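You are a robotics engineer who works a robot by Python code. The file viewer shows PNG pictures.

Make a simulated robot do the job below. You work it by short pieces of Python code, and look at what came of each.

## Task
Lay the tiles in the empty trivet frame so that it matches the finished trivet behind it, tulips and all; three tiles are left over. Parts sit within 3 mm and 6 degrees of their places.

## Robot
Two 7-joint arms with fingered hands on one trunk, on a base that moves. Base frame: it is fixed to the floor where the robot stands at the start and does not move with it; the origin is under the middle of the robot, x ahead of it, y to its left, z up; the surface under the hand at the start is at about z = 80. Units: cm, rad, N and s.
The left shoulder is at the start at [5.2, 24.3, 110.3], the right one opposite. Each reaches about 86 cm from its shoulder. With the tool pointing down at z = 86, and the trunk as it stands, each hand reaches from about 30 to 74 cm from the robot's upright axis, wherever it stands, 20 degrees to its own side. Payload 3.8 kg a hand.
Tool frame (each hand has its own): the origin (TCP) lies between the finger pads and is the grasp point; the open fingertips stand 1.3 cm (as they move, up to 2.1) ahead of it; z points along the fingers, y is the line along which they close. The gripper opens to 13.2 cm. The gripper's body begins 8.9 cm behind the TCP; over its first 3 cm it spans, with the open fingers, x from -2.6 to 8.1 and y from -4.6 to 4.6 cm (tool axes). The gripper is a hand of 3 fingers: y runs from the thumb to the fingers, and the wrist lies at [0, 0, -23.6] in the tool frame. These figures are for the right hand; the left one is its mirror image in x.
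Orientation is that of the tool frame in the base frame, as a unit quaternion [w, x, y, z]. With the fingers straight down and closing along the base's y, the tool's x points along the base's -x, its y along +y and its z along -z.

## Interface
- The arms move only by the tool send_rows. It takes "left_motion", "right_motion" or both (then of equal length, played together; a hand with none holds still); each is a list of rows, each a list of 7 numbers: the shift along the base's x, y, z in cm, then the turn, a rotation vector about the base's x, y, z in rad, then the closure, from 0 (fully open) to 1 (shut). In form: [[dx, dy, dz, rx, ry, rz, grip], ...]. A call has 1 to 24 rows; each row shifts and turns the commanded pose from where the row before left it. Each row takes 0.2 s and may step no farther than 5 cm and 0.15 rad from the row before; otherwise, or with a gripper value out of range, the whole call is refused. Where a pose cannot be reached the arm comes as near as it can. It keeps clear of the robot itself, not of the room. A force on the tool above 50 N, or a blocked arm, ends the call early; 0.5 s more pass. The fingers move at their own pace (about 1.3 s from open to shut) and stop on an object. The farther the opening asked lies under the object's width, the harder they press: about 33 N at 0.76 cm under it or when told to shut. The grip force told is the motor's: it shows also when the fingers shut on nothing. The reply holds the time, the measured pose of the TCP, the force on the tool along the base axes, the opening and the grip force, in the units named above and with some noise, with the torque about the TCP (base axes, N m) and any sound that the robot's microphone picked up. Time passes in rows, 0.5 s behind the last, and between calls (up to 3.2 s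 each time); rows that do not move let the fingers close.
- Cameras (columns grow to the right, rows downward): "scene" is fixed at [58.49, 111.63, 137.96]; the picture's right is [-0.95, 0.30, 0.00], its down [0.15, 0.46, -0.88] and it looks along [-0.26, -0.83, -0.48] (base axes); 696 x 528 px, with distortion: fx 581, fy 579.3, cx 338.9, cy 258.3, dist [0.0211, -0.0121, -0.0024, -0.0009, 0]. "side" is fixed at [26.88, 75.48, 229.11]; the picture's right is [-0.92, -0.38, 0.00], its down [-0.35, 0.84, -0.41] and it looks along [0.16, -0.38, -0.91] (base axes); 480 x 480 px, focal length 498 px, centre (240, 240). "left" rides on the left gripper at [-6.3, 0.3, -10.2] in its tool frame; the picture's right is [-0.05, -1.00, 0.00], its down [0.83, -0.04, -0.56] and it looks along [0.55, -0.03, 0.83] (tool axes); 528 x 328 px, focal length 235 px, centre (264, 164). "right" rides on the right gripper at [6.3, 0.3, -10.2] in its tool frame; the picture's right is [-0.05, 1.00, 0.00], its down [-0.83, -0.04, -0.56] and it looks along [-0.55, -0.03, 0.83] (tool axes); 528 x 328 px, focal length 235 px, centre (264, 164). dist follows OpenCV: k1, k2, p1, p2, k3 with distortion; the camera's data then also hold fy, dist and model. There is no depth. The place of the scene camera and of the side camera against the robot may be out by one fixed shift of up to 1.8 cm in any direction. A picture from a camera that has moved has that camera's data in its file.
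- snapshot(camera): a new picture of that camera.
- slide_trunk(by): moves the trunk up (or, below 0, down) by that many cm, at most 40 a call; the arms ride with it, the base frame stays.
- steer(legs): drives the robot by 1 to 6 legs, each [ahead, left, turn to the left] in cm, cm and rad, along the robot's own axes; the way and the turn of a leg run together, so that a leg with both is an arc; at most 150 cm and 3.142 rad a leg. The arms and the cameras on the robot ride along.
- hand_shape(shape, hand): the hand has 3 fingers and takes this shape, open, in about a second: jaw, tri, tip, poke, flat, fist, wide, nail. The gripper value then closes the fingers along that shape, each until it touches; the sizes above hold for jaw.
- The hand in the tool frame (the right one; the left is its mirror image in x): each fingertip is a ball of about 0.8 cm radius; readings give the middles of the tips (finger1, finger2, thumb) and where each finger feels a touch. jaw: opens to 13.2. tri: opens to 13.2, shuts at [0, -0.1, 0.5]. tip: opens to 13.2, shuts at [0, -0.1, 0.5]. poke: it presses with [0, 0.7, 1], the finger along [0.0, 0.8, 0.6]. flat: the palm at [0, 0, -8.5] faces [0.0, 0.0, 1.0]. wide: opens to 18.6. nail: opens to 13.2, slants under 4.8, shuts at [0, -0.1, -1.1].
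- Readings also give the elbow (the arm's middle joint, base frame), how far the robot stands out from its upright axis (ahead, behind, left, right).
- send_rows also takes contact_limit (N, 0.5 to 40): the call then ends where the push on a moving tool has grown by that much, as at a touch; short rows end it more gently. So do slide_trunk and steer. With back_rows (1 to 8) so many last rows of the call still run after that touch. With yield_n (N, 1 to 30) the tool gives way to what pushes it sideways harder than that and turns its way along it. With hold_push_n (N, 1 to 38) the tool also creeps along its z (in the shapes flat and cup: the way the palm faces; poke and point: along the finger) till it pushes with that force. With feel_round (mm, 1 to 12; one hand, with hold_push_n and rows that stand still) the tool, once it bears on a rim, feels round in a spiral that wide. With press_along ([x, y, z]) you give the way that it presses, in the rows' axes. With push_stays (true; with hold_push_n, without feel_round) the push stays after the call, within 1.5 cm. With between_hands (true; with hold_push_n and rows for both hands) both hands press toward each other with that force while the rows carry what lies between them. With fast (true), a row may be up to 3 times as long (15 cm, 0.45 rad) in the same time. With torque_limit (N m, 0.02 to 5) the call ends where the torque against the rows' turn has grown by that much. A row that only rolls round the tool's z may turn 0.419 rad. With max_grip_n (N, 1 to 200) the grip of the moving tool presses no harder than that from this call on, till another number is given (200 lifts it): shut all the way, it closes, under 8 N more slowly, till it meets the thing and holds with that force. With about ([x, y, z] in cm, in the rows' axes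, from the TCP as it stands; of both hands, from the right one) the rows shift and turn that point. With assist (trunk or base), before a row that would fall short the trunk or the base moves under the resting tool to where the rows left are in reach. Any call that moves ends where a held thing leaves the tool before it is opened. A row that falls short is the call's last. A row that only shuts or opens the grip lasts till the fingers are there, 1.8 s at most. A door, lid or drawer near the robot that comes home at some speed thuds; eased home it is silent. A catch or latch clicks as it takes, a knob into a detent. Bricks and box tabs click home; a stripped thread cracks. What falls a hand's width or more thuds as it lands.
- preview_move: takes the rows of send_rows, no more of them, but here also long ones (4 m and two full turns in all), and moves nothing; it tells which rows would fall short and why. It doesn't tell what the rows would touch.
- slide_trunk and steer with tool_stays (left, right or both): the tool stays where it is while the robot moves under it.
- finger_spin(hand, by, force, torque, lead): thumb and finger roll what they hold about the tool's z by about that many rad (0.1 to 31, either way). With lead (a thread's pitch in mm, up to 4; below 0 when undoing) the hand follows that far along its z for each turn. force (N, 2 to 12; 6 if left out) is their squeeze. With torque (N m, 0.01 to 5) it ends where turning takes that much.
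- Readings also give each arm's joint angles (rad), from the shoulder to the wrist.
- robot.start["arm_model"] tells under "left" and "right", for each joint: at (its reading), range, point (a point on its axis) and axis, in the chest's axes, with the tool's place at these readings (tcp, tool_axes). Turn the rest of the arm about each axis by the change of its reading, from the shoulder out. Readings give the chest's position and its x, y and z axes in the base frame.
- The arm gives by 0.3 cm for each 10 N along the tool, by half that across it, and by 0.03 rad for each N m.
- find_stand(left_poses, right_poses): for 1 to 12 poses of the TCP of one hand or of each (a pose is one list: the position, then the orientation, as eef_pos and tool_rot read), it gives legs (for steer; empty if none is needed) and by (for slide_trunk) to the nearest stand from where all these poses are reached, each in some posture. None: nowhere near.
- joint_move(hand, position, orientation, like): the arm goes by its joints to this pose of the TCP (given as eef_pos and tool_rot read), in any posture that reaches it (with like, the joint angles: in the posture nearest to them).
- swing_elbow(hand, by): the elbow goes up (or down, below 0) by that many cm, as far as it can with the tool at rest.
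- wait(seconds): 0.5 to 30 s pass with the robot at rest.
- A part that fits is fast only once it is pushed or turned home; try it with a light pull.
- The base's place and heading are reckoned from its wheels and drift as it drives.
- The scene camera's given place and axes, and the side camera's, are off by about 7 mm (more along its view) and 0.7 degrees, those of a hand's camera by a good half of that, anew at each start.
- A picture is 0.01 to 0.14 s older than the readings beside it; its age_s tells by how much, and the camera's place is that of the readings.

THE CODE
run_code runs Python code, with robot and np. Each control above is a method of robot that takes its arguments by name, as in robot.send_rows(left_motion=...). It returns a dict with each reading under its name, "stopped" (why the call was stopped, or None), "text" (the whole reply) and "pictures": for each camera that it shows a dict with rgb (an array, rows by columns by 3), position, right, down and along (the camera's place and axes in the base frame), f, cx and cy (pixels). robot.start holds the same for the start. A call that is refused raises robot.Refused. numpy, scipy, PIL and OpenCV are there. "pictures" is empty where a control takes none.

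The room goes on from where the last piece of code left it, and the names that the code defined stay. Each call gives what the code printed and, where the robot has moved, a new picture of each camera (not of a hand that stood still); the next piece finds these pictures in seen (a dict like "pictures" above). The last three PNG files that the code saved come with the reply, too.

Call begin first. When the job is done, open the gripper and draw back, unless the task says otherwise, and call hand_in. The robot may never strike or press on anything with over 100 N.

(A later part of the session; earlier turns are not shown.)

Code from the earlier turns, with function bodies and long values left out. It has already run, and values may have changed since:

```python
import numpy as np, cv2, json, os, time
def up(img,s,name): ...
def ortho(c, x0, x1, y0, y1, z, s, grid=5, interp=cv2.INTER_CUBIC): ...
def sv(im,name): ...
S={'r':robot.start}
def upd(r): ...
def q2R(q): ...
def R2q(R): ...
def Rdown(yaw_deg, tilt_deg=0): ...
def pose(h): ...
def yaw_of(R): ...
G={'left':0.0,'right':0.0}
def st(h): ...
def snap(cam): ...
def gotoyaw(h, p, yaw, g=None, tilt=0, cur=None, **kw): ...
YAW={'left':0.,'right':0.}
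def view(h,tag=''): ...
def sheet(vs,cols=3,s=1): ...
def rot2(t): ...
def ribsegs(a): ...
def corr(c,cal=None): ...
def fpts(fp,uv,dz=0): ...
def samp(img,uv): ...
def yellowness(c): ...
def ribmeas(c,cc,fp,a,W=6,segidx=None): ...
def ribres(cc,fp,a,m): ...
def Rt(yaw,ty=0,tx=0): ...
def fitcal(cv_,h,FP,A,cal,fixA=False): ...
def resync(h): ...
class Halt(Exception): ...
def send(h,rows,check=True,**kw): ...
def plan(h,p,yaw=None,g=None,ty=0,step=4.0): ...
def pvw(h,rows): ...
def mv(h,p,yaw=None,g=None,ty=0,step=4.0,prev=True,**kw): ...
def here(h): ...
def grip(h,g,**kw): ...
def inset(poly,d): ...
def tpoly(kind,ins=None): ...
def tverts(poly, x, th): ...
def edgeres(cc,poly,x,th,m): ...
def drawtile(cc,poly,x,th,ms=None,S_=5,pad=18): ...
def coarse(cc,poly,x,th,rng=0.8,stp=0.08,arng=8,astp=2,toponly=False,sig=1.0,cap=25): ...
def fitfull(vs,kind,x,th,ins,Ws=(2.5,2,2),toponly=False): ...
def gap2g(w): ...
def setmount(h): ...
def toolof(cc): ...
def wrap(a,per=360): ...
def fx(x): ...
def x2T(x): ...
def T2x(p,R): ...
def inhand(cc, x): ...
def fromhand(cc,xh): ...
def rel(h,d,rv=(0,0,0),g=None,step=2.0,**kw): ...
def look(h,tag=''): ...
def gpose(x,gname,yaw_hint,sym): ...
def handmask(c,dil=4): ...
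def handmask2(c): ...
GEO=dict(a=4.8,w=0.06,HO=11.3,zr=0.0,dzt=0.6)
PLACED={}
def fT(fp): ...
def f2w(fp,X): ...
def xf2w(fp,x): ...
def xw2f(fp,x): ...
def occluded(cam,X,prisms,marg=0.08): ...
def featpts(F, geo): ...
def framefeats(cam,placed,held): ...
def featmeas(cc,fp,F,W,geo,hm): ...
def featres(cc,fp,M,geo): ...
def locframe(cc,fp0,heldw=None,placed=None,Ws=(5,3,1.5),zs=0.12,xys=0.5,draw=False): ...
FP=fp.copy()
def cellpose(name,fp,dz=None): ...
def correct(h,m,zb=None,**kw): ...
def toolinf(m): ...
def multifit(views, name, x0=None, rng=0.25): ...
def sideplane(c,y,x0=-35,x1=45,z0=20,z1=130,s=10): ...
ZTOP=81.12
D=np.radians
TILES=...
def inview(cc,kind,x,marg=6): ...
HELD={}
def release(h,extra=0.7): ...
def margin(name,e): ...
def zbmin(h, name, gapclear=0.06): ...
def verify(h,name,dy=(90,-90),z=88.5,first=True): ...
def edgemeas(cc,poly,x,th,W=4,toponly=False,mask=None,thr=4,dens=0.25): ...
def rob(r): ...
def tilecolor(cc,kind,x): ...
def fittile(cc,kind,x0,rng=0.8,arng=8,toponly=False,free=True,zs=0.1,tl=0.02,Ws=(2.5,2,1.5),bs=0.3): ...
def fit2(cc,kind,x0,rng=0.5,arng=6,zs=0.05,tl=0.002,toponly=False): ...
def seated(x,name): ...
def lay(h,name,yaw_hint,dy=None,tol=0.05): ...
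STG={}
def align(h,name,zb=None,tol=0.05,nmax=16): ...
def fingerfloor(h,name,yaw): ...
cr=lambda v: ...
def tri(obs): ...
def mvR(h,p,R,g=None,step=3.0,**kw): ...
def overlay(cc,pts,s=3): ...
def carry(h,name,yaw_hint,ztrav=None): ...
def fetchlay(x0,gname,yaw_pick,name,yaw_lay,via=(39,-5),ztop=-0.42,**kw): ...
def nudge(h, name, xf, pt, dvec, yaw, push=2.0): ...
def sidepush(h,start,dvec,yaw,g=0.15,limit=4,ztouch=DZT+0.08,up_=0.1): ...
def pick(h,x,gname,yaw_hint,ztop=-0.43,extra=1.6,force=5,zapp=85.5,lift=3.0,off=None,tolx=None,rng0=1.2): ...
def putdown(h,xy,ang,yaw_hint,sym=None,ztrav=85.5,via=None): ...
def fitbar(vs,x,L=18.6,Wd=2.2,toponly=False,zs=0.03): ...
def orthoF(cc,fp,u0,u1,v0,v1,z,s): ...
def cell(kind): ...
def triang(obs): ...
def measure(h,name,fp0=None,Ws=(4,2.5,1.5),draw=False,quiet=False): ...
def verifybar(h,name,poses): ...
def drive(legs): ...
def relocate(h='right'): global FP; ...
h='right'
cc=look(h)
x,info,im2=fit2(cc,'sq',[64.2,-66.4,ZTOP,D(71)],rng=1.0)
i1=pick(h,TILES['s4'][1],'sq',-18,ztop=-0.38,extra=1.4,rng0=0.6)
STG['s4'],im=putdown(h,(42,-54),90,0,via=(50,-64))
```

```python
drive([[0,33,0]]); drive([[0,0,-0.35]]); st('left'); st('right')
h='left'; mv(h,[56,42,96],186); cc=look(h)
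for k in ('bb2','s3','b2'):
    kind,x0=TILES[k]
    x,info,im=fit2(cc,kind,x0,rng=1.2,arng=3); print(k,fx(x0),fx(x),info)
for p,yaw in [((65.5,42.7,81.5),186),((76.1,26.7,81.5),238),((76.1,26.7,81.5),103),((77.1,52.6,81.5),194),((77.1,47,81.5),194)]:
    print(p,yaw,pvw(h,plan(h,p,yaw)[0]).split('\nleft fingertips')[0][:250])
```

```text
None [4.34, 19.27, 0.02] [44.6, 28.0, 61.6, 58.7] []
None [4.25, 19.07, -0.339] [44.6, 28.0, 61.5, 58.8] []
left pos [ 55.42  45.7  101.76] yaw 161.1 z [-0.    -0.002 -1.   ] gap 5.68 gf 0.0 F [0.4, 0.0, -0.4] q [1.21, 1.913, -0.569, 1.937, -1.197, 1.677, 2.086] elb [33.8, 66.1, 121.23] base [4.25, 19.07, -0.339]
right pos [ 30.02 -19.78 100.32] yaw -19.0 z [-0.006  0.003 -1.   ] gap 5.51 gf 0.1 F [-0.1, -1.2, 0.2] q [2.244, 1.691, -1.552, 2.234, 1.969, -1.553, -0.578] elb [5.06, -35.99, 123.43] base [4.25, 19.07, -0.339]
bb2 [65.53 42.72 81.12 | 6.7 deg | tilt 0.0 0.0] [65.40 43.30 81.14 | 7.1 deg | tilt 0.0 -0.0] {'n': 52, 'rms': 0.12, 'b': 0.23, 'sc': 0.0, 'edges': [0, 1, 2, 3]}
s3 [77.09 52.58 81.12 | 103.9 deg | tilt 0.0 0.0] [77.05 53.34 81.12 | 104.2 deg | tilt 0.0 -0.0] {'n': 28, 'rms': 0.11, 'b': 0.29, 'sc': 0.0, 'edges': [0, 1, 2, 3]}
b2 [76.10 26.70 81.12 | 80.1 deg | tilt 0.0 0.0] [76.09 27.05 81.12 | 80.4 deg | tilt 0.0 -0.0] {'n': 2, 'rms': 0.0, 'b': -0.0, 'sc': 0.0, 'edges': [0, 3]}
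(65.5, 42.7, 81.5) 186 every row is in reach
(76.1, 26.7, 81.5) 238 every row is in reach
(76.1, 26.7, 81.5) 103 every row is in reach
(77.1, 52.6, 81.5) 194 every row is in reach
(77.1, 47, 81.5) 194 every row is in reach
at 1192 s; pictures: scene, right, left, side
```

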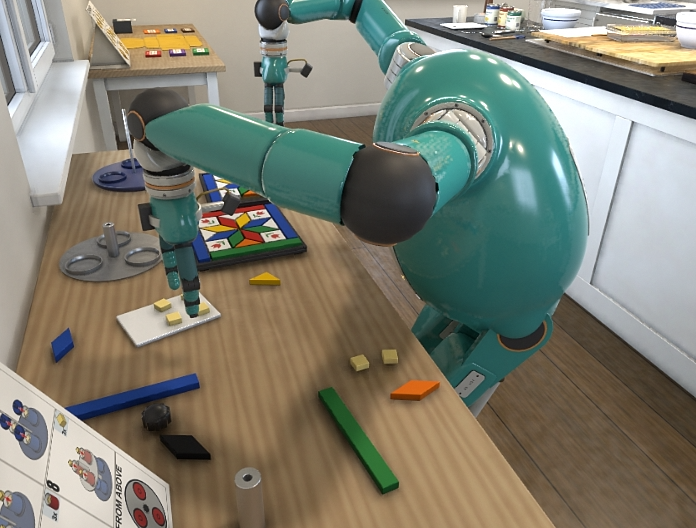

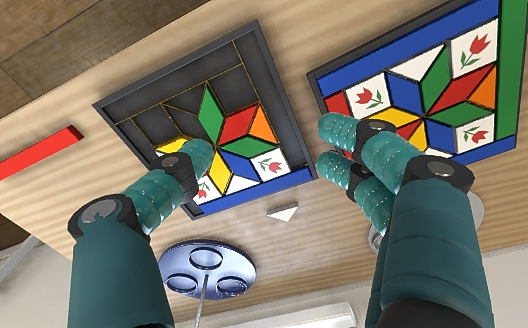

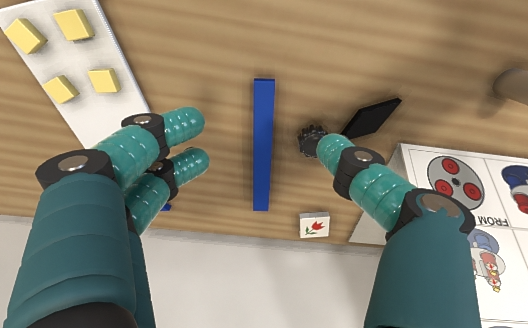

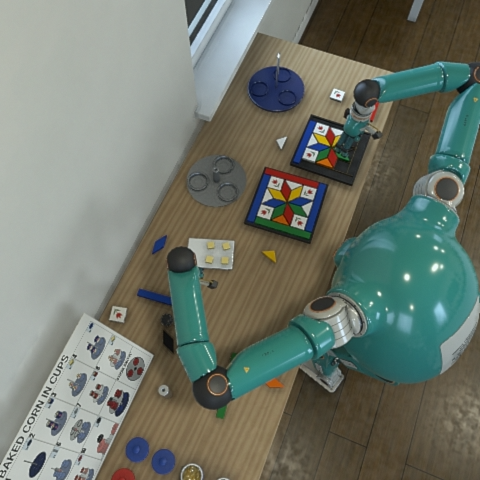

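```python
i1=pick(h,[65.4,43.3,ZTOP,D(7.1)],'bar',187,ztop=-0.36,extra=1.1,force=7,rng0=0.6,zapp=86.5); st(h)
mv(h,np.r_[here(h)[:2],86.5],step=1); mv(h,[54,39,86.5],step=2)
STG['bb2'],im=putdown(h,(49.5,37),90,90,ztrav=86); st(h)
mv(h,[58,38,91],120); mv(h,[69,29,89],103,g=gap2g(4.6)); st(h); cc=look(h)
x,info,im2=fit2(cc,'rh',[76.1,27.4,ZTOP,D(80.4)],rng=1.0); print(fx(x),info); TILES['b2']=['rh',x[:4]]
sv(sheet(i1+[im,im2],4,0.75),'a.png')
```

```text
before [-0.14 -0.10 -0.34 | -180.0 deg | tilt -0.0 -0.0] {'n': 42, 'rms': 0.18, 'b': 0.35, 'sc': 0.0, 'edges': [0, 2, 3]} it 1
held [-0.24 -0.02 -0.33 | -180.0 deg | tilt -0.2 -0.5] {'n': 35, 'rms': 0.08, 'b': 0.24, 'sc': 0.0, 'edges': [0, 2, 3]} gap 1.9 6.8 [[-1.23, 1.69, 0.45], [1.22, 1.77, 0.51], [-0.02, -1.79, 0.32]]
left pos [65.42 43.27 84.54] yaw -172.9 z [-0.     0.002 -1.   ] gap 1.9 gf 6.8 F [-0.4, 0.2, 0.0] q [1.119, 1.461, -0.717, 1.618, -1.614, 1.536, 2.463] elb [41.9, 61.8, 109.37] base [4.25, 19.07, -0.339]
Traceback (most recent call last):
  File "code77", line 3, in <module>
    mv(h,np.r_[here(h)[:2],86.5],step=1); mv(h,[54,39,86.5],step=2)
                                          ~~^^^^^^^^^^^^^^^^^^^^^^^
  File "code12", line 46, in mv
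    return send(h,rows,**kw)
  File "code12", line 18, in send
    if check: raise Halt(str(r['stopped'])+str(bad))
              ^^^^^^^^^^^^^^^^^^^^^^^^^^^^^^^^^^^^^^
Halt: stopped in row 7 (left hand): the held thing left the tool; the commanded pose is now the measured one[]
at 1204 s; pictures: scene, left, side
```

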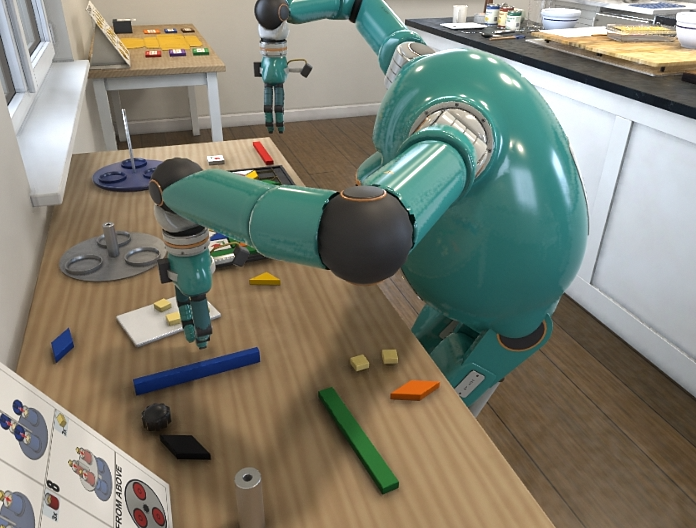

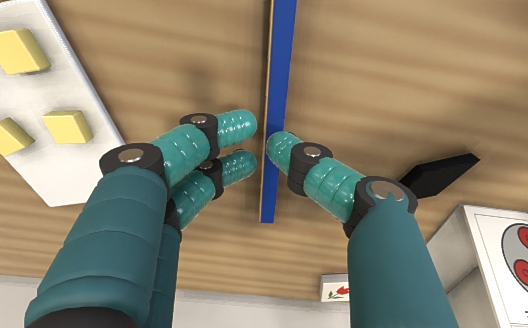

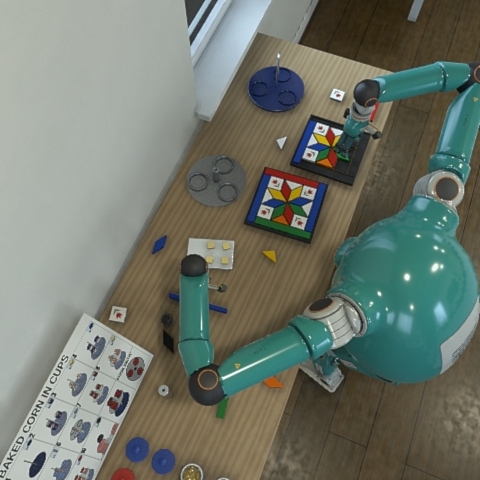

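```python
print(st('left')); print(st('right'))
print(HELD, YAW)
```

```text
left pos [54.98 39.47 86.68] yaw -172.8 z [ 0.004  0.002 -1.   ] gap 0.39 gf 0.1 F [0.3, -0.2, 0.1] q [1.042, 1.632, -0.679, 2.082, -1.536, 1.471, 2.798] elb [38.66, 64.4, 113.15] base [4.26, 19.07, -0.339]
None
right pos [ 30.06 -19.76 100.31] yaw -19.0 z [-0.006  0.003 -1.   ] gap 5.51 gf 0.1 F [0.2, 0.9, 0.7] q [2.241, 1.689, -1.555, 2.234, 1.965, -1.55, -0.578] elb [5.28, -35.91, 123.54] base [4.26, 19.07, -0.339]
None
{'left': {'kind': 'bar', 'xh': array([-0.24209282, -0.01751954, -0.32948391, -3.14151152, -0.00343161,
       -0.00787418]), 'w': 2.15}} {'left': np.float64(187.22435572381258), 'right': np.float64(-19.000197107124706)}
at 1204 s; pictures: none, as the robot has not moved
```

```python
print(tpoly('bar'))
HELD.pop('left',None)
h='left'
rel(h,[0,0,3]); grip(h,gap2g(8))
c1=look(h)
sv(up(c1['rgb'],2) if False else cv2.resize(c1['rgb'],None,fx=2,fy=2,interpolation=cv2.INTER_CUBIC),'a.png')
sv(ortho(c1,44,66,30,48,82.15,40,grid=2),'b.png')
```

```text
[[ 9.335  1.12 ]
 [-9.335  1.12 ]
 [-9.335 -1.12 ]
 [ 9.335 -1.12 ]]
at 1207 s; pictures: scene, left, side, a.png, b.png
```

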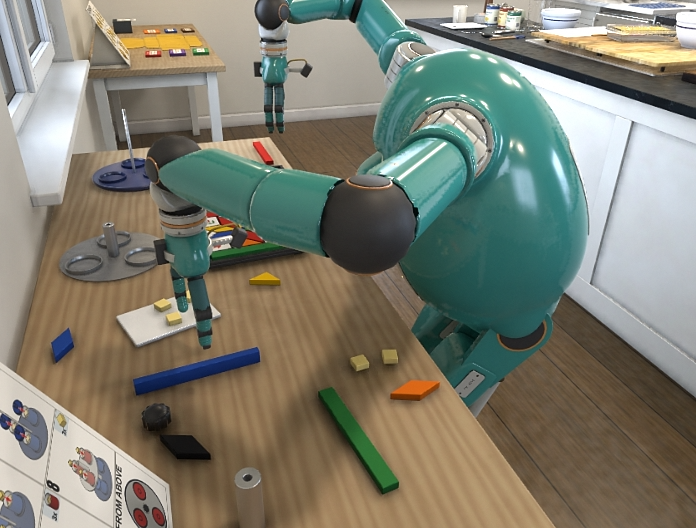

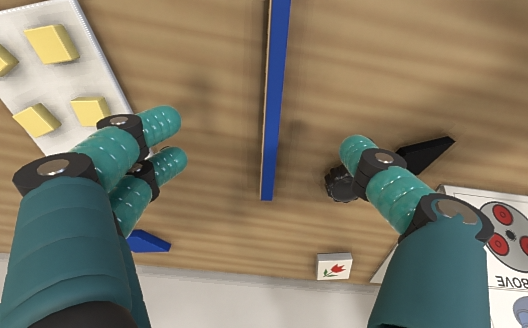

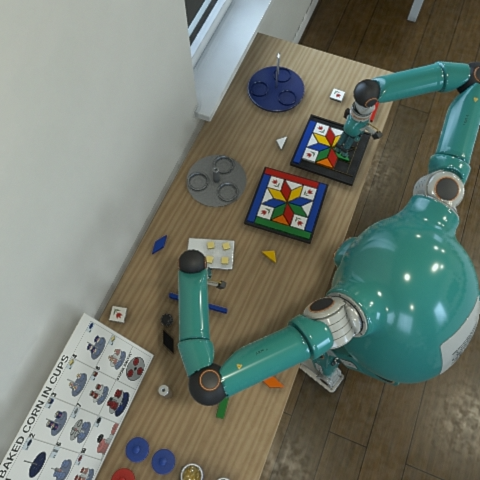

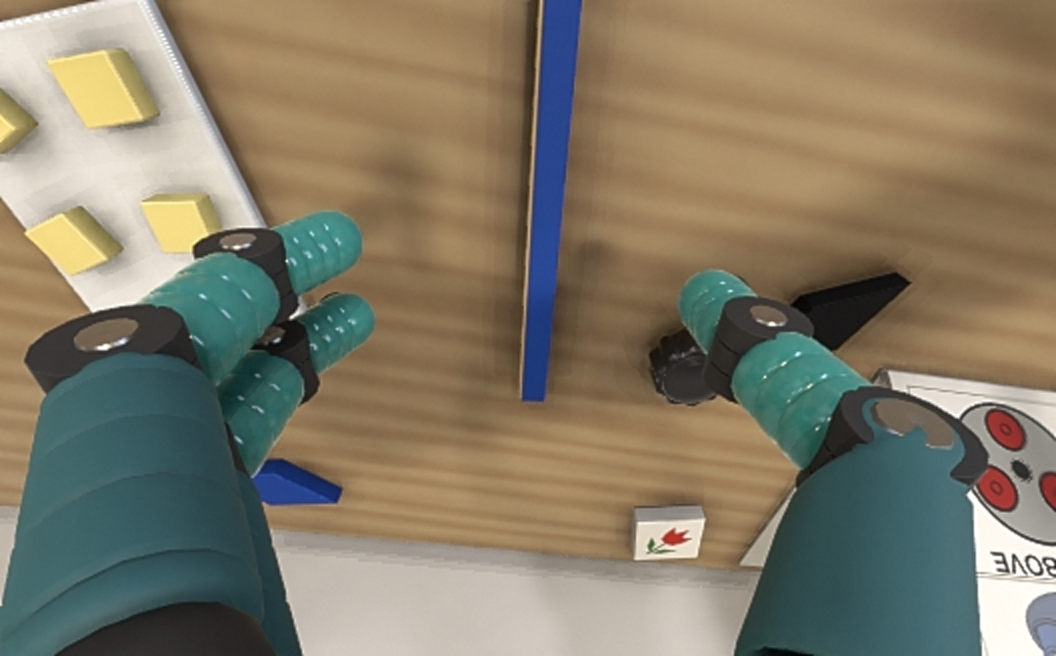

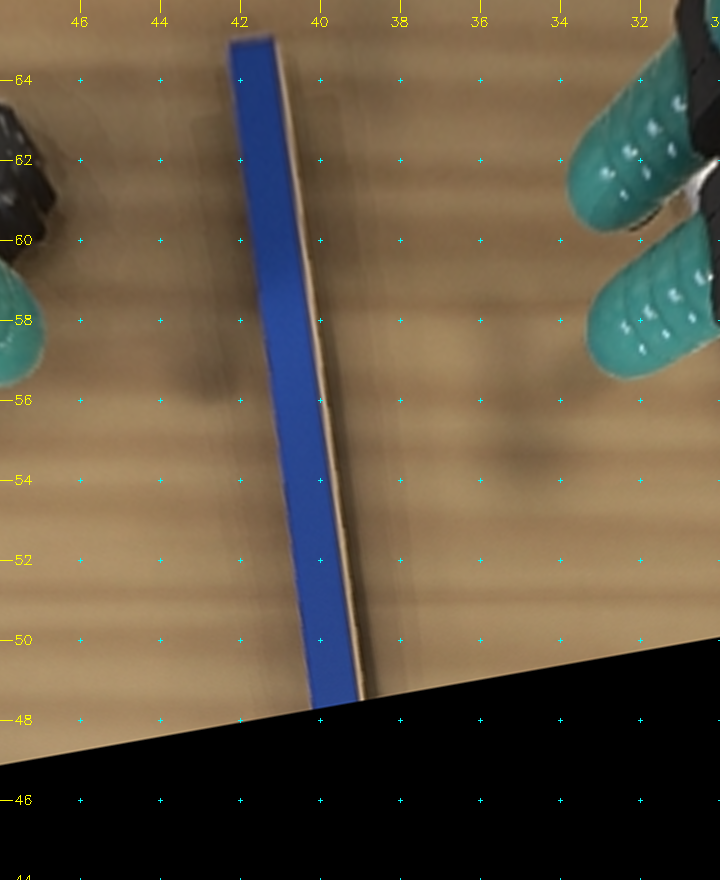

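```python
h='left'; yaw=187.2
grip(h,gap2g(6.0)); ft=np.array(S['r'][h+'_fingertips']); print(ft)
R=Rt(yaw); th=ft[2]
n=np.array([-np.sin(np.radians(7.2)),np.cos(np.radians(7.2)),0])
c=np.array([55.74,40.53,0])
pth=c+n*(0.6+0.8+0.7)+[0,0,80+2.25]
p=pth-R.apply(th); print(p)
mv(h,p+[0,0,3],yaw); mv(h,p,yaw,step=1)
ca=look(h)
rows=[list(map(float,[*(-n*0.2),0,0,0,G[h]]))]*4+[list(map(float,[*(-n*0.2+[0,0,0.06]),0,0,0,G[h]]))]*4+[list(map(float,[*(-n*0.2),0,0,0,G[h]]))]*4
r=send(h,rows,check=False,contact_limit=4); print(r['stopped'],r[h+'_ft_force'])
cb=look(h)
rel(h,[0,0,5],step=1.5)
cc=look(h)
sv(sheet([cv2.resize(c_['rgb'],None,fx=1.5,fy=1.5) for c_ in (ca,cb,cc)],2),'a.png')
```

```text
[[-1.25  3.8   0.46]
 [ 1.22  3.76  0.47]
 [-0.02 -3.95  0.41]]
[55.99170878 38.69709447 82.66      ]
None [0.2, 0.4, 0.4]
at 1216 s; pictures: scene, left, side, a.png
```

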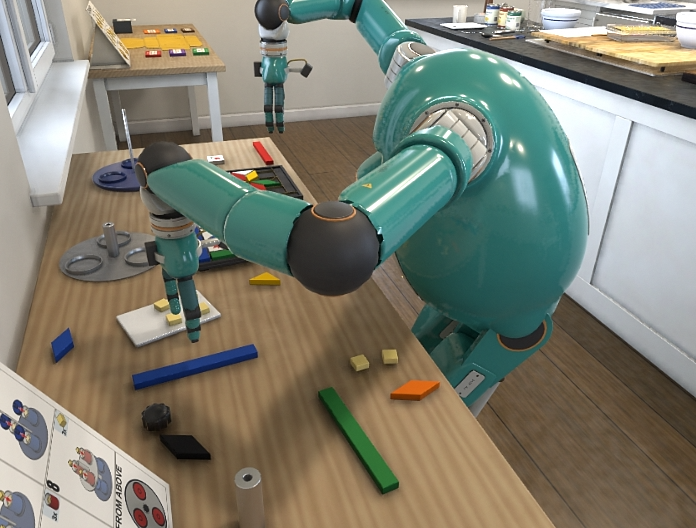

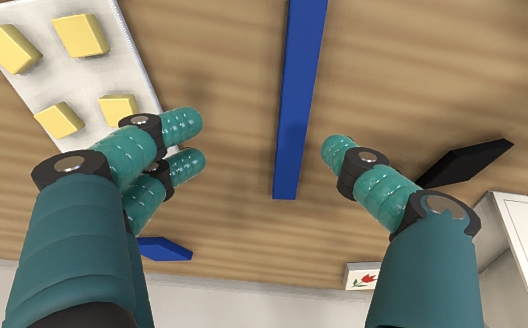

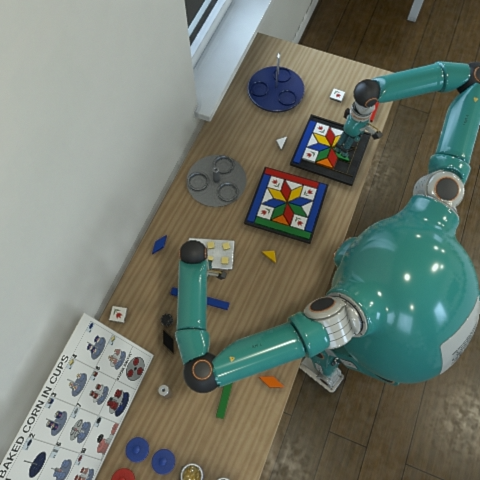

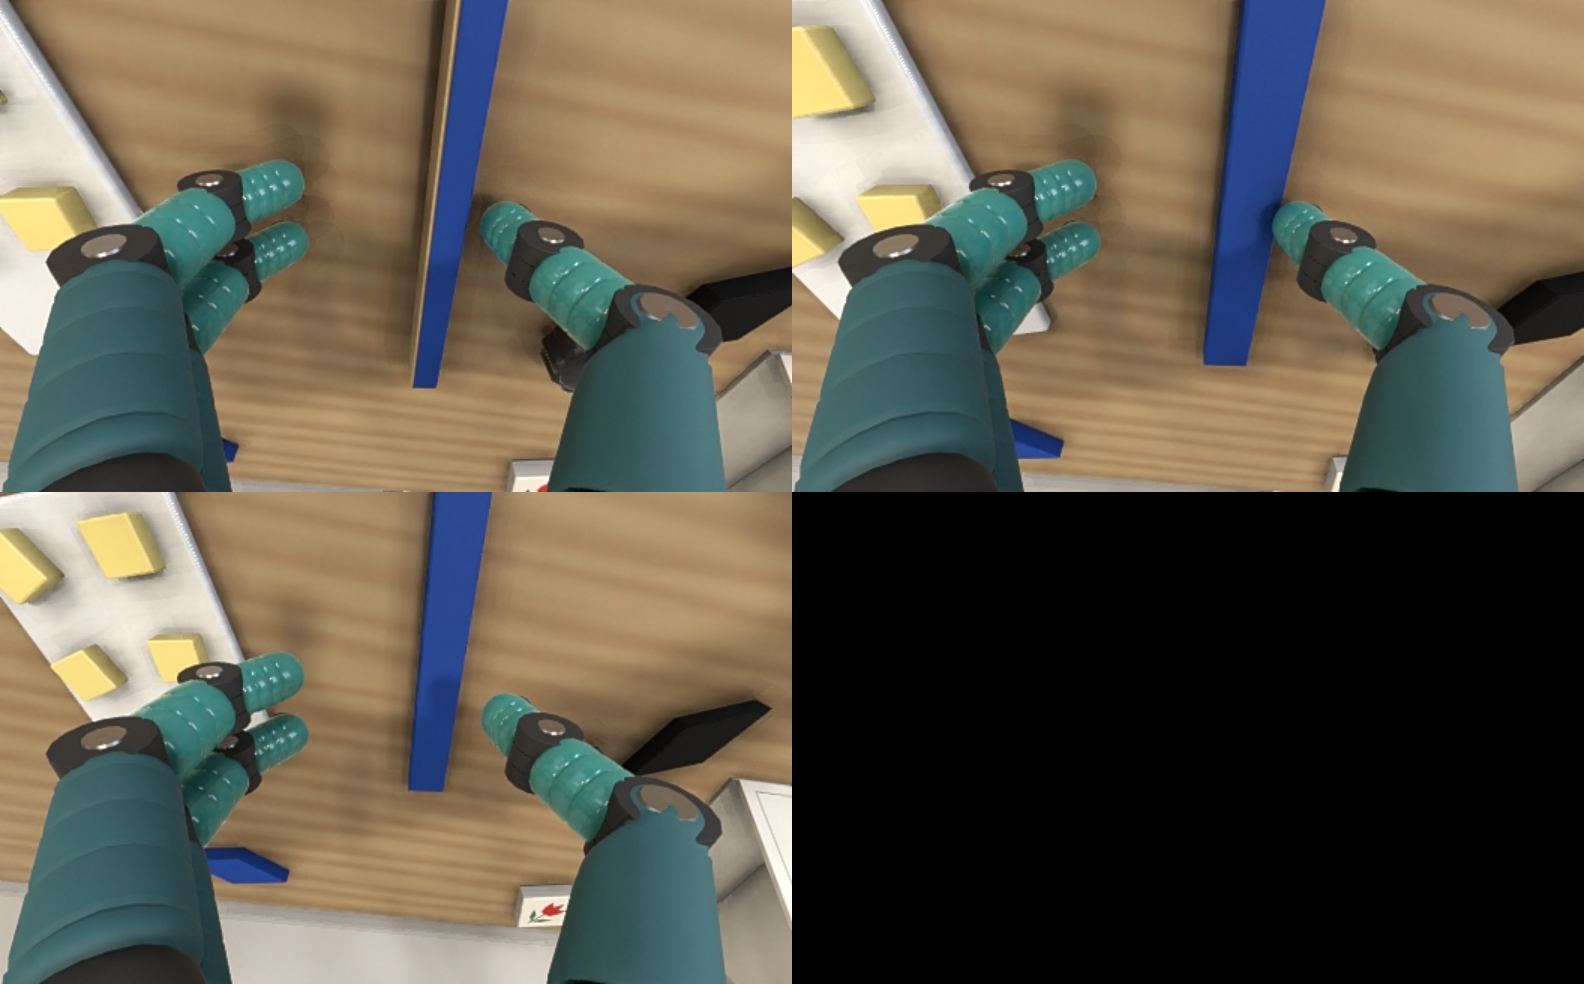

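```python
h='left'
x,info,im=fit2(cc,'bar',[55.9,38.9,ZTOP,D(7.2)],rng=0.8,zs=0.08); print(fx(x),info); TILES['bb2']=np.r_[x[:2],ZTOP,x[3]]
print({k:np.round([v[0],v[1],np.degrees(v[3])],2).tolist() for k,v in TILES.items()})
for yaw in (238,103):
    print(yaw,pvw(h,plan(h,[74,28,88],yaw,None,0,4)[0])[:400])
sv(im,'a.png')
```

```text
[55.97 38.80 81.13 | 7.3 deg | tilt -0.0 0.0] {'n': 42, 'rms': 0.07, 'b': 0.09, 'sc': 0.0, 'edges': [0, 2, 3]}
Traceback (most recent call last):
  File "code82", line 3, in <module>
    print({k:np.round([v[0],v[1],np.degrees(v[3])],2).tolist() for k,v in TILES.items()})
                                            ~^^^
IndexError: list index out of range
at 1216 s; pictures: none, as the robot has not moved
```

```python
print(TILES); print(STG)
for yaw in (238,103):
    print(yaw,pvw(h,plan(h,[74,28,88],yaw,None,0,4)[0])[:400])
```

```text
{'y1': ['rh', array([42.78646902, 27.12725096, 81.12      ,  1.4490604 ])], 'y2': ['rh', array([29.37892895, 21.72354833, 81.12      ,  0.11914315])], 'r1': ['rh', array([30.07021467, 31.15905653, 81.12      ,  0.58530271])], 'g1': ['rh', array([45.90950074, 38.31779782, 81.12      , -1.28082303])], 's1': ['sq', array([36.28161975, 40.32391524, 81.12      , -2.34667884])], 's2': ['sq', array([27.55959536, 40.23775989, 81.12      , -0.83058559])], 'w1': ['tr', array([51.74564695, 36.10801071, 81.12      ,  0.10626991])], 'o1': ['tr', array([48.03541597, 46.07878127, 81.12      , -1.58573197])], 'yt': ['tr', array([41.12652395, 15.76741103, 81.12      , -1.88135946])], 'w3': ['tr', array([26.5377365 , -6.82249655, 81.1181389 ,  0.15889262])], 'bb': ['bar', array([ 32.23312503, -57.15502744,  81.13555919,  -1.55873479])], 'rb': ['bar', array([ 27.60978728, -56.76118748,  81.14405919,  -1.54501787])], 'gb':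 ['bar', array([37.71450586, 58.86458755, 81.12494329,  1.71937722])], 's3': ['sq', array([77.09333112, 52.58319975, 81.11959072,  1.81389775])], 'b2': ['rh', array([76.10094927, 26.69680842, 81.12024786,  1.39742158])], 'bb2': array([55.96814459, 38.80322908, 81.12      ,  0.12669476]), 's4': ['sq', array([ 64.09258771, -66.37258927,  81.1224873 ,   1.26736322])]}
{'r1': array([29.60339244, 22.37772673, 81.12      ,  0.38853815]), 'g1': array([29.97753248, 13.89212872, 81.12      , -2.75686891]), 'r2': array([39.12800283, 24.53733054, 81.12      ,  0.77022098]), 'o1': array([31.88858753, 13.54181899, 81.12      ,  1.57073677]), 'w1': array([36.65698067, 23.9914805 , 81.12      ,  1.58652892]), 's1': array([32.02578847, 13.61986998, 81.12      , -1.57996413]), 's2': array([36.26640963, 24.00315208, 81.12      ,  6.28313953]), 'w2': array([ 5.40226033e+01, -2.58983214e+01,  8.11200000e+01, -1.24173682e-02]), 's4': array([ 41.84095107, -53.95618447,  81.12      ,   1.55614152])}
238 left hand would fall short: row 7 (row 7: joint 3, 7 at its end (1 is at the shoulder); short by 0.7 cm and 0.052 rad; another posture of the arm reaches the last pose; with assist the robot looks for a place from which the rows are in reach)
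left fingertips at the last pose, as now bent (base frame): [[76.5, 24.9, 87.6], [77.8, 27.0, 87.6], [70.6, 30.1, 87.7]]
103 every row is in reach
left fingertips at the last pose, as now bent (base frame): [[70.0, 28.3, 87.6], [70.5, 26.0, 87.6], [77.9, 28.9, 87.7]]
at 1216 s; pictures: scene, side
```

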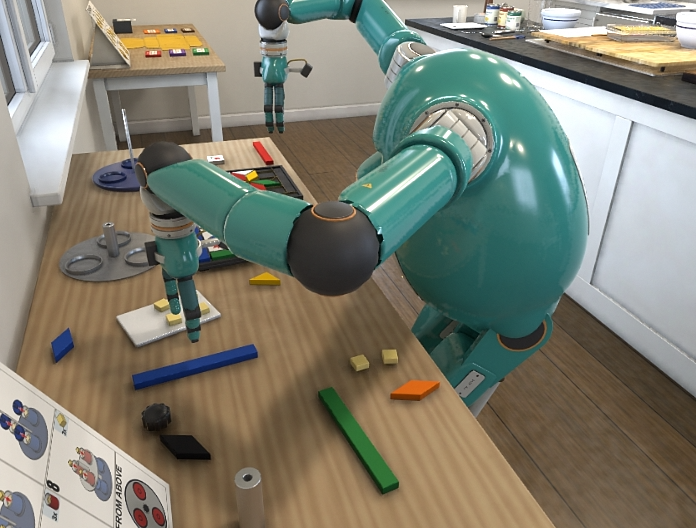

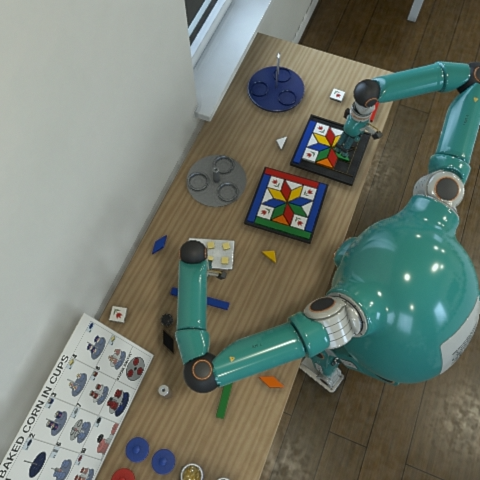

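```python
TILES['bb2']=['bar',TILES['bb2']]
h='left'
mv(h,[60,37,89],170,g=gap2g(4.4)); mv(h,[72,29,89],103)
cc=look(h); x,info,im=fit2(cc,'rh',[76.1,27.4,ZTOP,D(80.4)],rng=1.2,zs=0.08); print(fx(x),info); xr=x
r=mv(h,[x[0],x[1]+0.2,86],103,contact_limit=3); print(r['left_ft_force'])
c2=look(h); st(h)
sv(sheet([cv2.resize(c_['rgb'],None,fx=1.5,fy=1.5) for c_ in (cc,c2)],2),'a.png')
```

```text
[75.93 27.20 81.12 | 80.3 deg | tilt -0.0 0.0] {'n': 28, 'rms': 0.08, 'b': -0.05, 'sc': 0.0, 'edges': [0, 1, 2, 3]}
[0.9, -0.3, -0.2]
left pos [75.94 27.42 86.01] yaw 102.9 z [ 0.002 -0.001 -1.   ] gap 4.41 gf 0.0 F [-0.2, 0.0, 0.6] q [1.597, 0.901, -0.911, 0.922, -1.812, 1.653, 0.89] elb [50.78, 43.71, 107.61] base [4.25, 19.07, -0.339]
at 1222 s; pictures: scene, left, side, a.png
```

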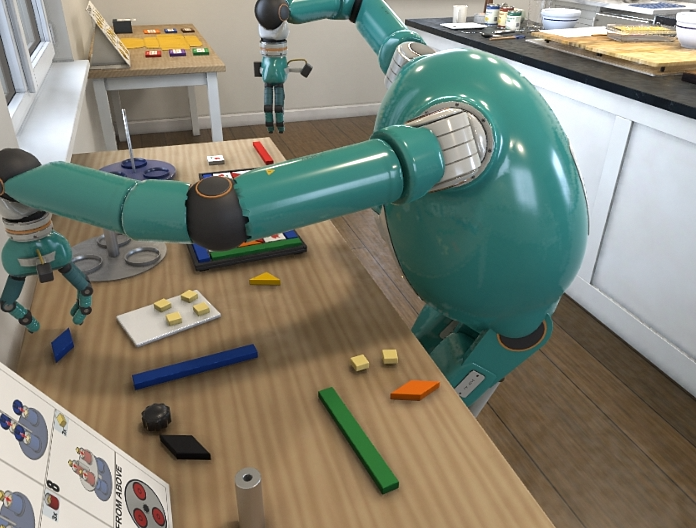

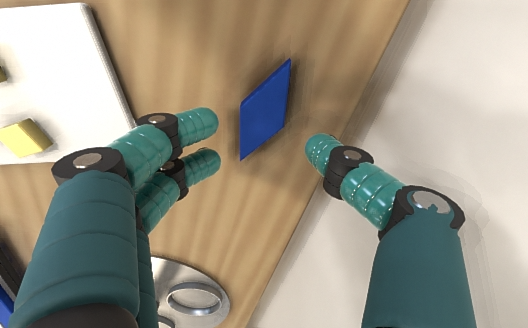

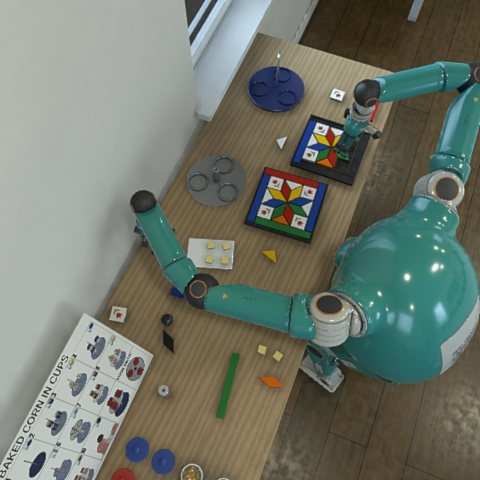

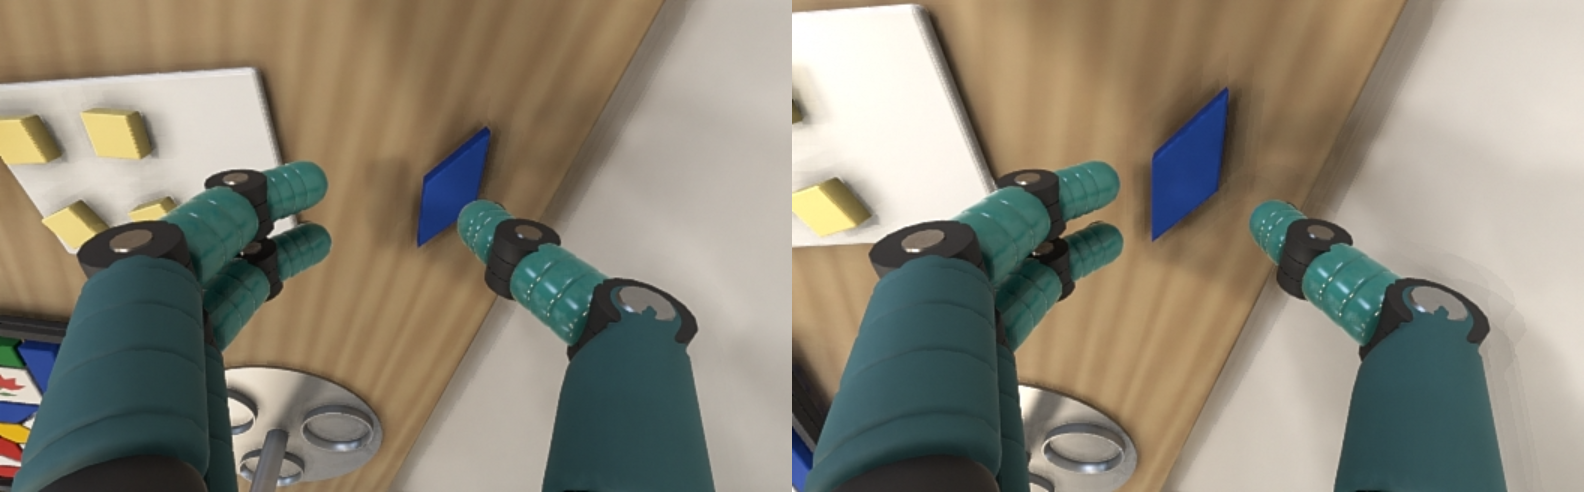

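```python
h='left'
ims=pick(h,xr,'rh-',103,ztop=-0.28,extra=1.3,force=5,zapp=85.5,lift=2.6)
mv(h,[71,35.5,84.2],103,step=2); mv(h,[58,43.5,84.2],108,step=2)
x,im=putdown(h,(49.5,52),90,112,ztrav=84.2); TILES['b2']=['rh',x]
sv(sheet(ims+[im],3),'a.png')
```

```text
before [0.38 -0.08 -0.34 | -22.4 deg | tilt 0.1 -0.1] {'n': 32, 'rms': 0.17, 'b': 0.18, 'sc': 0.0, 'edges': [0, 1, 2, 3]} it 2
held [0.41 0.02 -0.32 | -22.0 deg | tilt 0.1 -0.2] {'n': 27, 'rms': 0.11, 'b': 0.2, 'sc': 0.0, 'edges': [0, 1, 2, 3]} gap 2.54 5.0 [[-1.16, 2.26, 0.47], [1.17, 2.14, 0.53], [0.01, -2.19, 0.4]]
put [49.52 51.73 81.14 | 95.6 deg | tilt -0.0 0.0] {'n': 32, 'rms': 0.16, 'b': 0.17, 'sc': 0.0, 'edges': [0, 1, 2, 3]}
at 1243 s; pictures: scene, left, side, a.png
```

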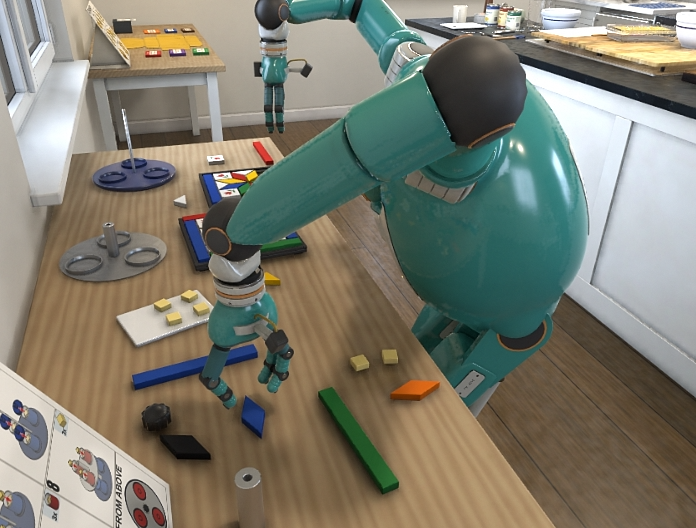

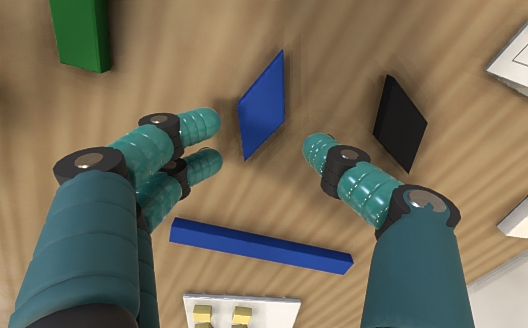

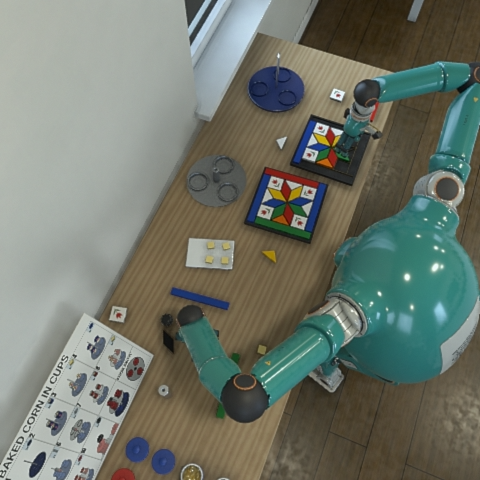

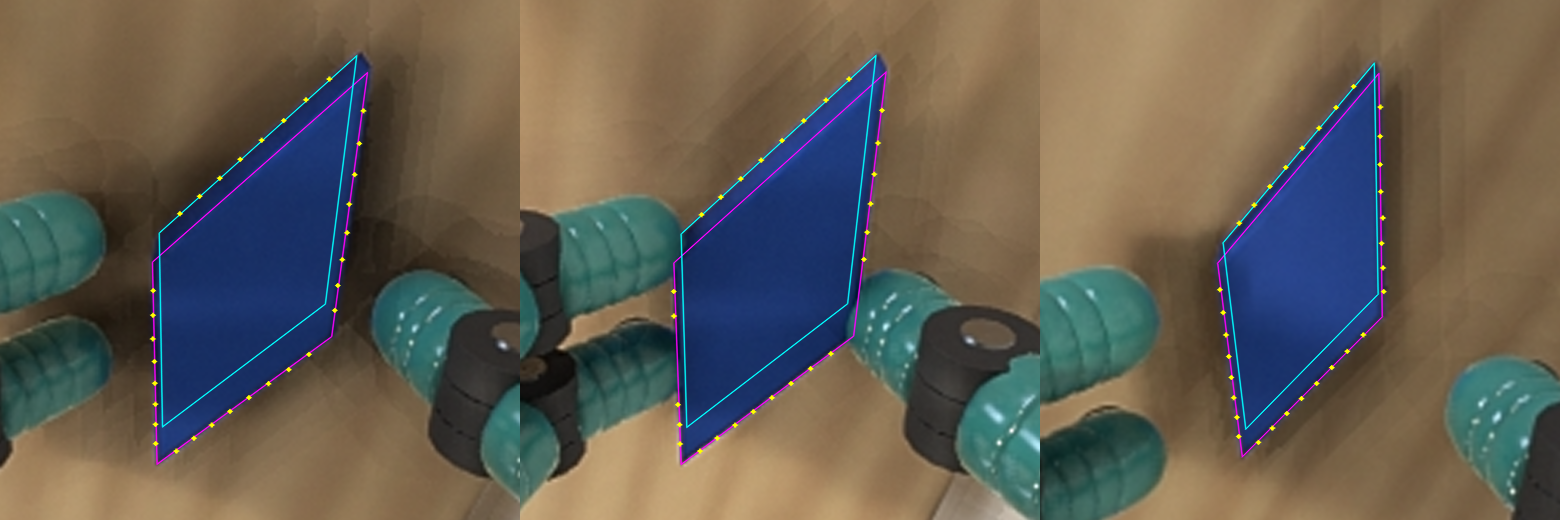

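```python
h='left'
mv(h,[53,47,90],125); mv(h,[70,47,90],180,g=gap2g(8))
cA=look(h); x,info,im=fit2(cA,'sq',[77.05,53.34,ZTOP,D(104)],rng=1.2,zs=0.08); print(fx(x),info); xs=x
mv(h,[73,46,92],194)
cB=look(h); st(h)
sv(sheet([cv2.resize(c_['rgb'],None,fx=1.5,fy=1.5) for c_ in (cA,cB)],2),'a.png')
sv(ortho(cB,60,88,42,70,80,30,grid=2),'b.png')
```

```text
[76.69 53.23 81.14 | 104.7 deg | tilt 0.0 0.0] {'n': 25, 'rms': 0.32, 'b': 0.24, 'sc': 0.0, 'edges': [0, 1, 2, 3]}
left pos [73.17 46.   91.72] yaw -166.0 z [-0.006 -0.003 -1.   ] gap 8.07 gf 0.0 F [-0.3, 0.7, 0.1] q [1.365, 1.306, -0.656, 1.162, -1.73, 1.778, 2.292] elb [46.06, 56.4, 109.9] base [4.25, 19.07, -0.339]
at 1248 s; pictures: scene, left, side, a.png, b.png
```

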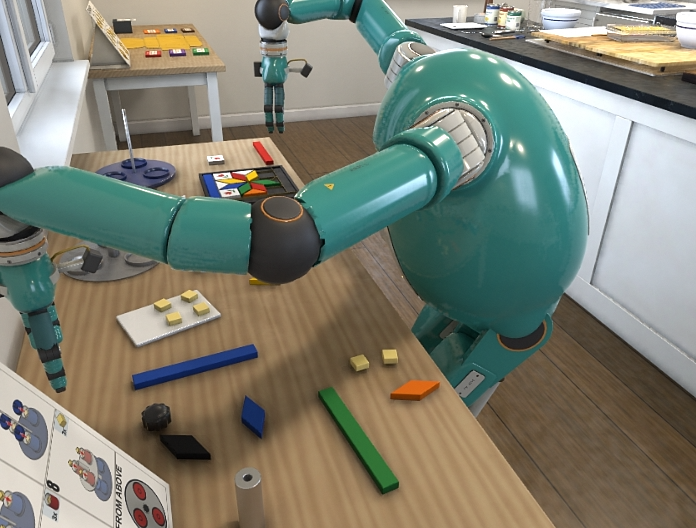

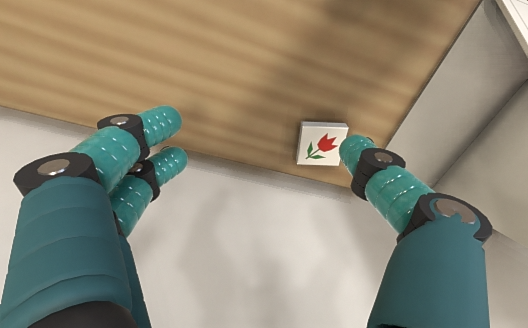

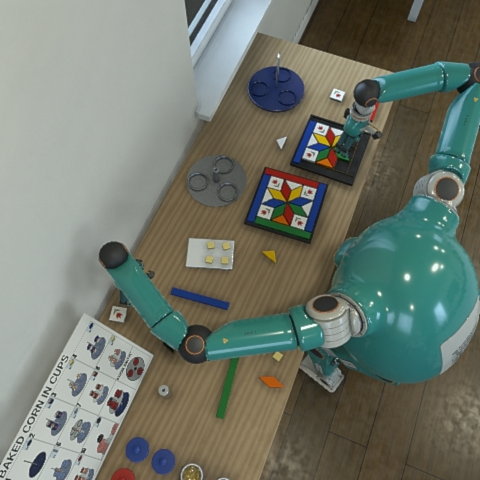

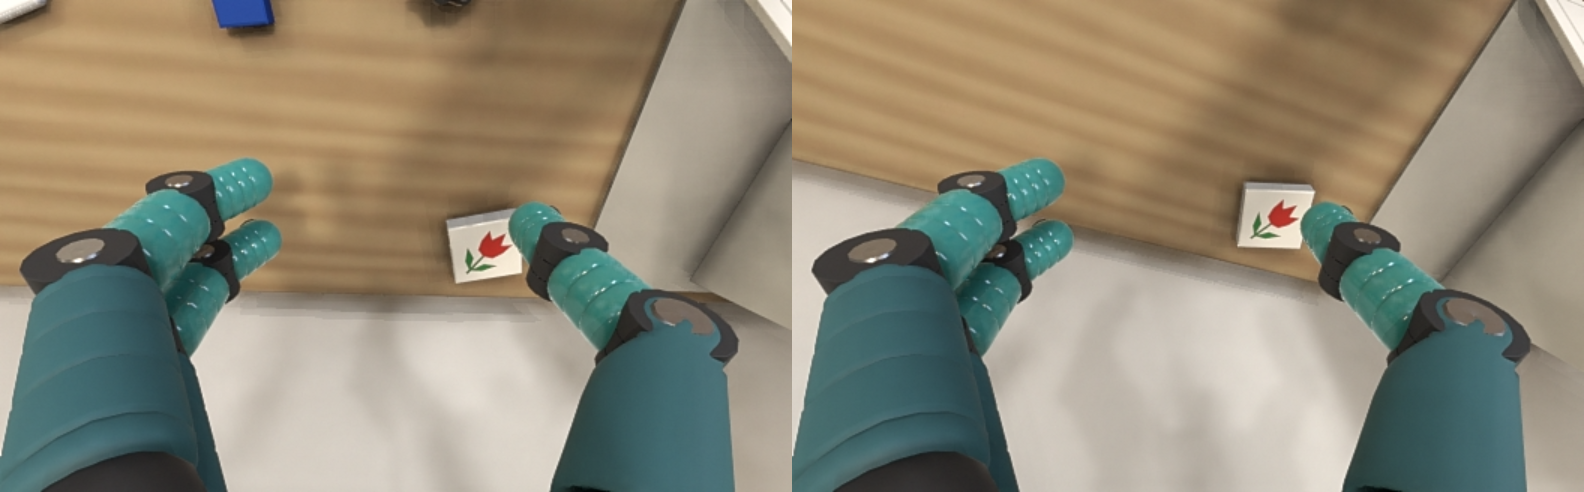

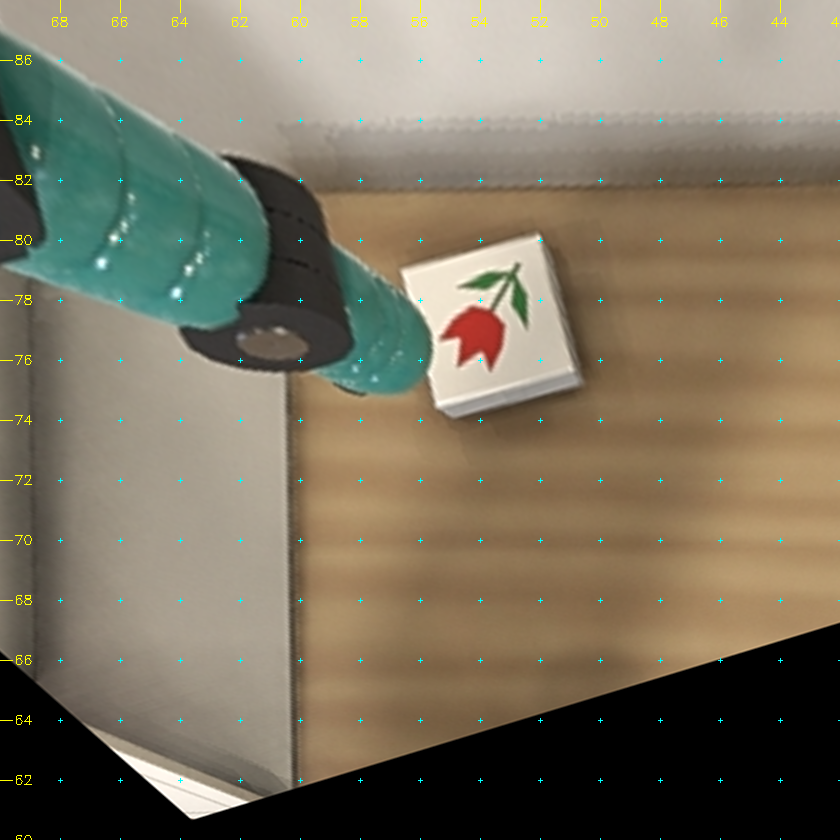

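```python
h='left'
mv(h,[74,45,88],180,g=0.0); grip(h,0.0); ft=np.array(S['r'][h+'_fingertips']); print(ft)
p=np.array([76.5,56.95,81.05])-Rt(180).apply(ft[2]); print(p)
mv(h,p+[0,0,4],180,contact_limit=3)
c0=look(h); x,info,im=fit2(c0,'sq',np.r_[xs[:2],ZTOP,xs[3]],rng=0.8,zs=0.08); print(fx(x),info); st(h)
sv(cv2.resize(c0['rgb'],None,fx=2,fy=2),'a.png')
```

```text
[[-1.19  7.46  0.47]
 [ 1.15  7.41  0.48]
 [ 0.02 -7.53  0.38]]
[76.48 49.42 81.43]
[76.66 53.30 81.18 | 104.5 deg | tilt 0.0 -0.0] {'n': 31, 'rms': 0.07, 'b': 0.41, 'sc': 0.0, 'edges': [0, 1, 2, 3]}
left pos [76.2  49.07 85.44] yaw 180.0 z [ 0.004 -0.002 -1.   ] gap 13.12 gf 0.0 F [0.3, -0.3, 0.3] q [1.349, 1.216, -0.716, 0.908, -1.787, 1.635, 1.862] elb [46.74, 54.92, 107.53] base [4.25, 19.07, -0.339]
at 1252 s; pictures: scene, left, side, a.png
```

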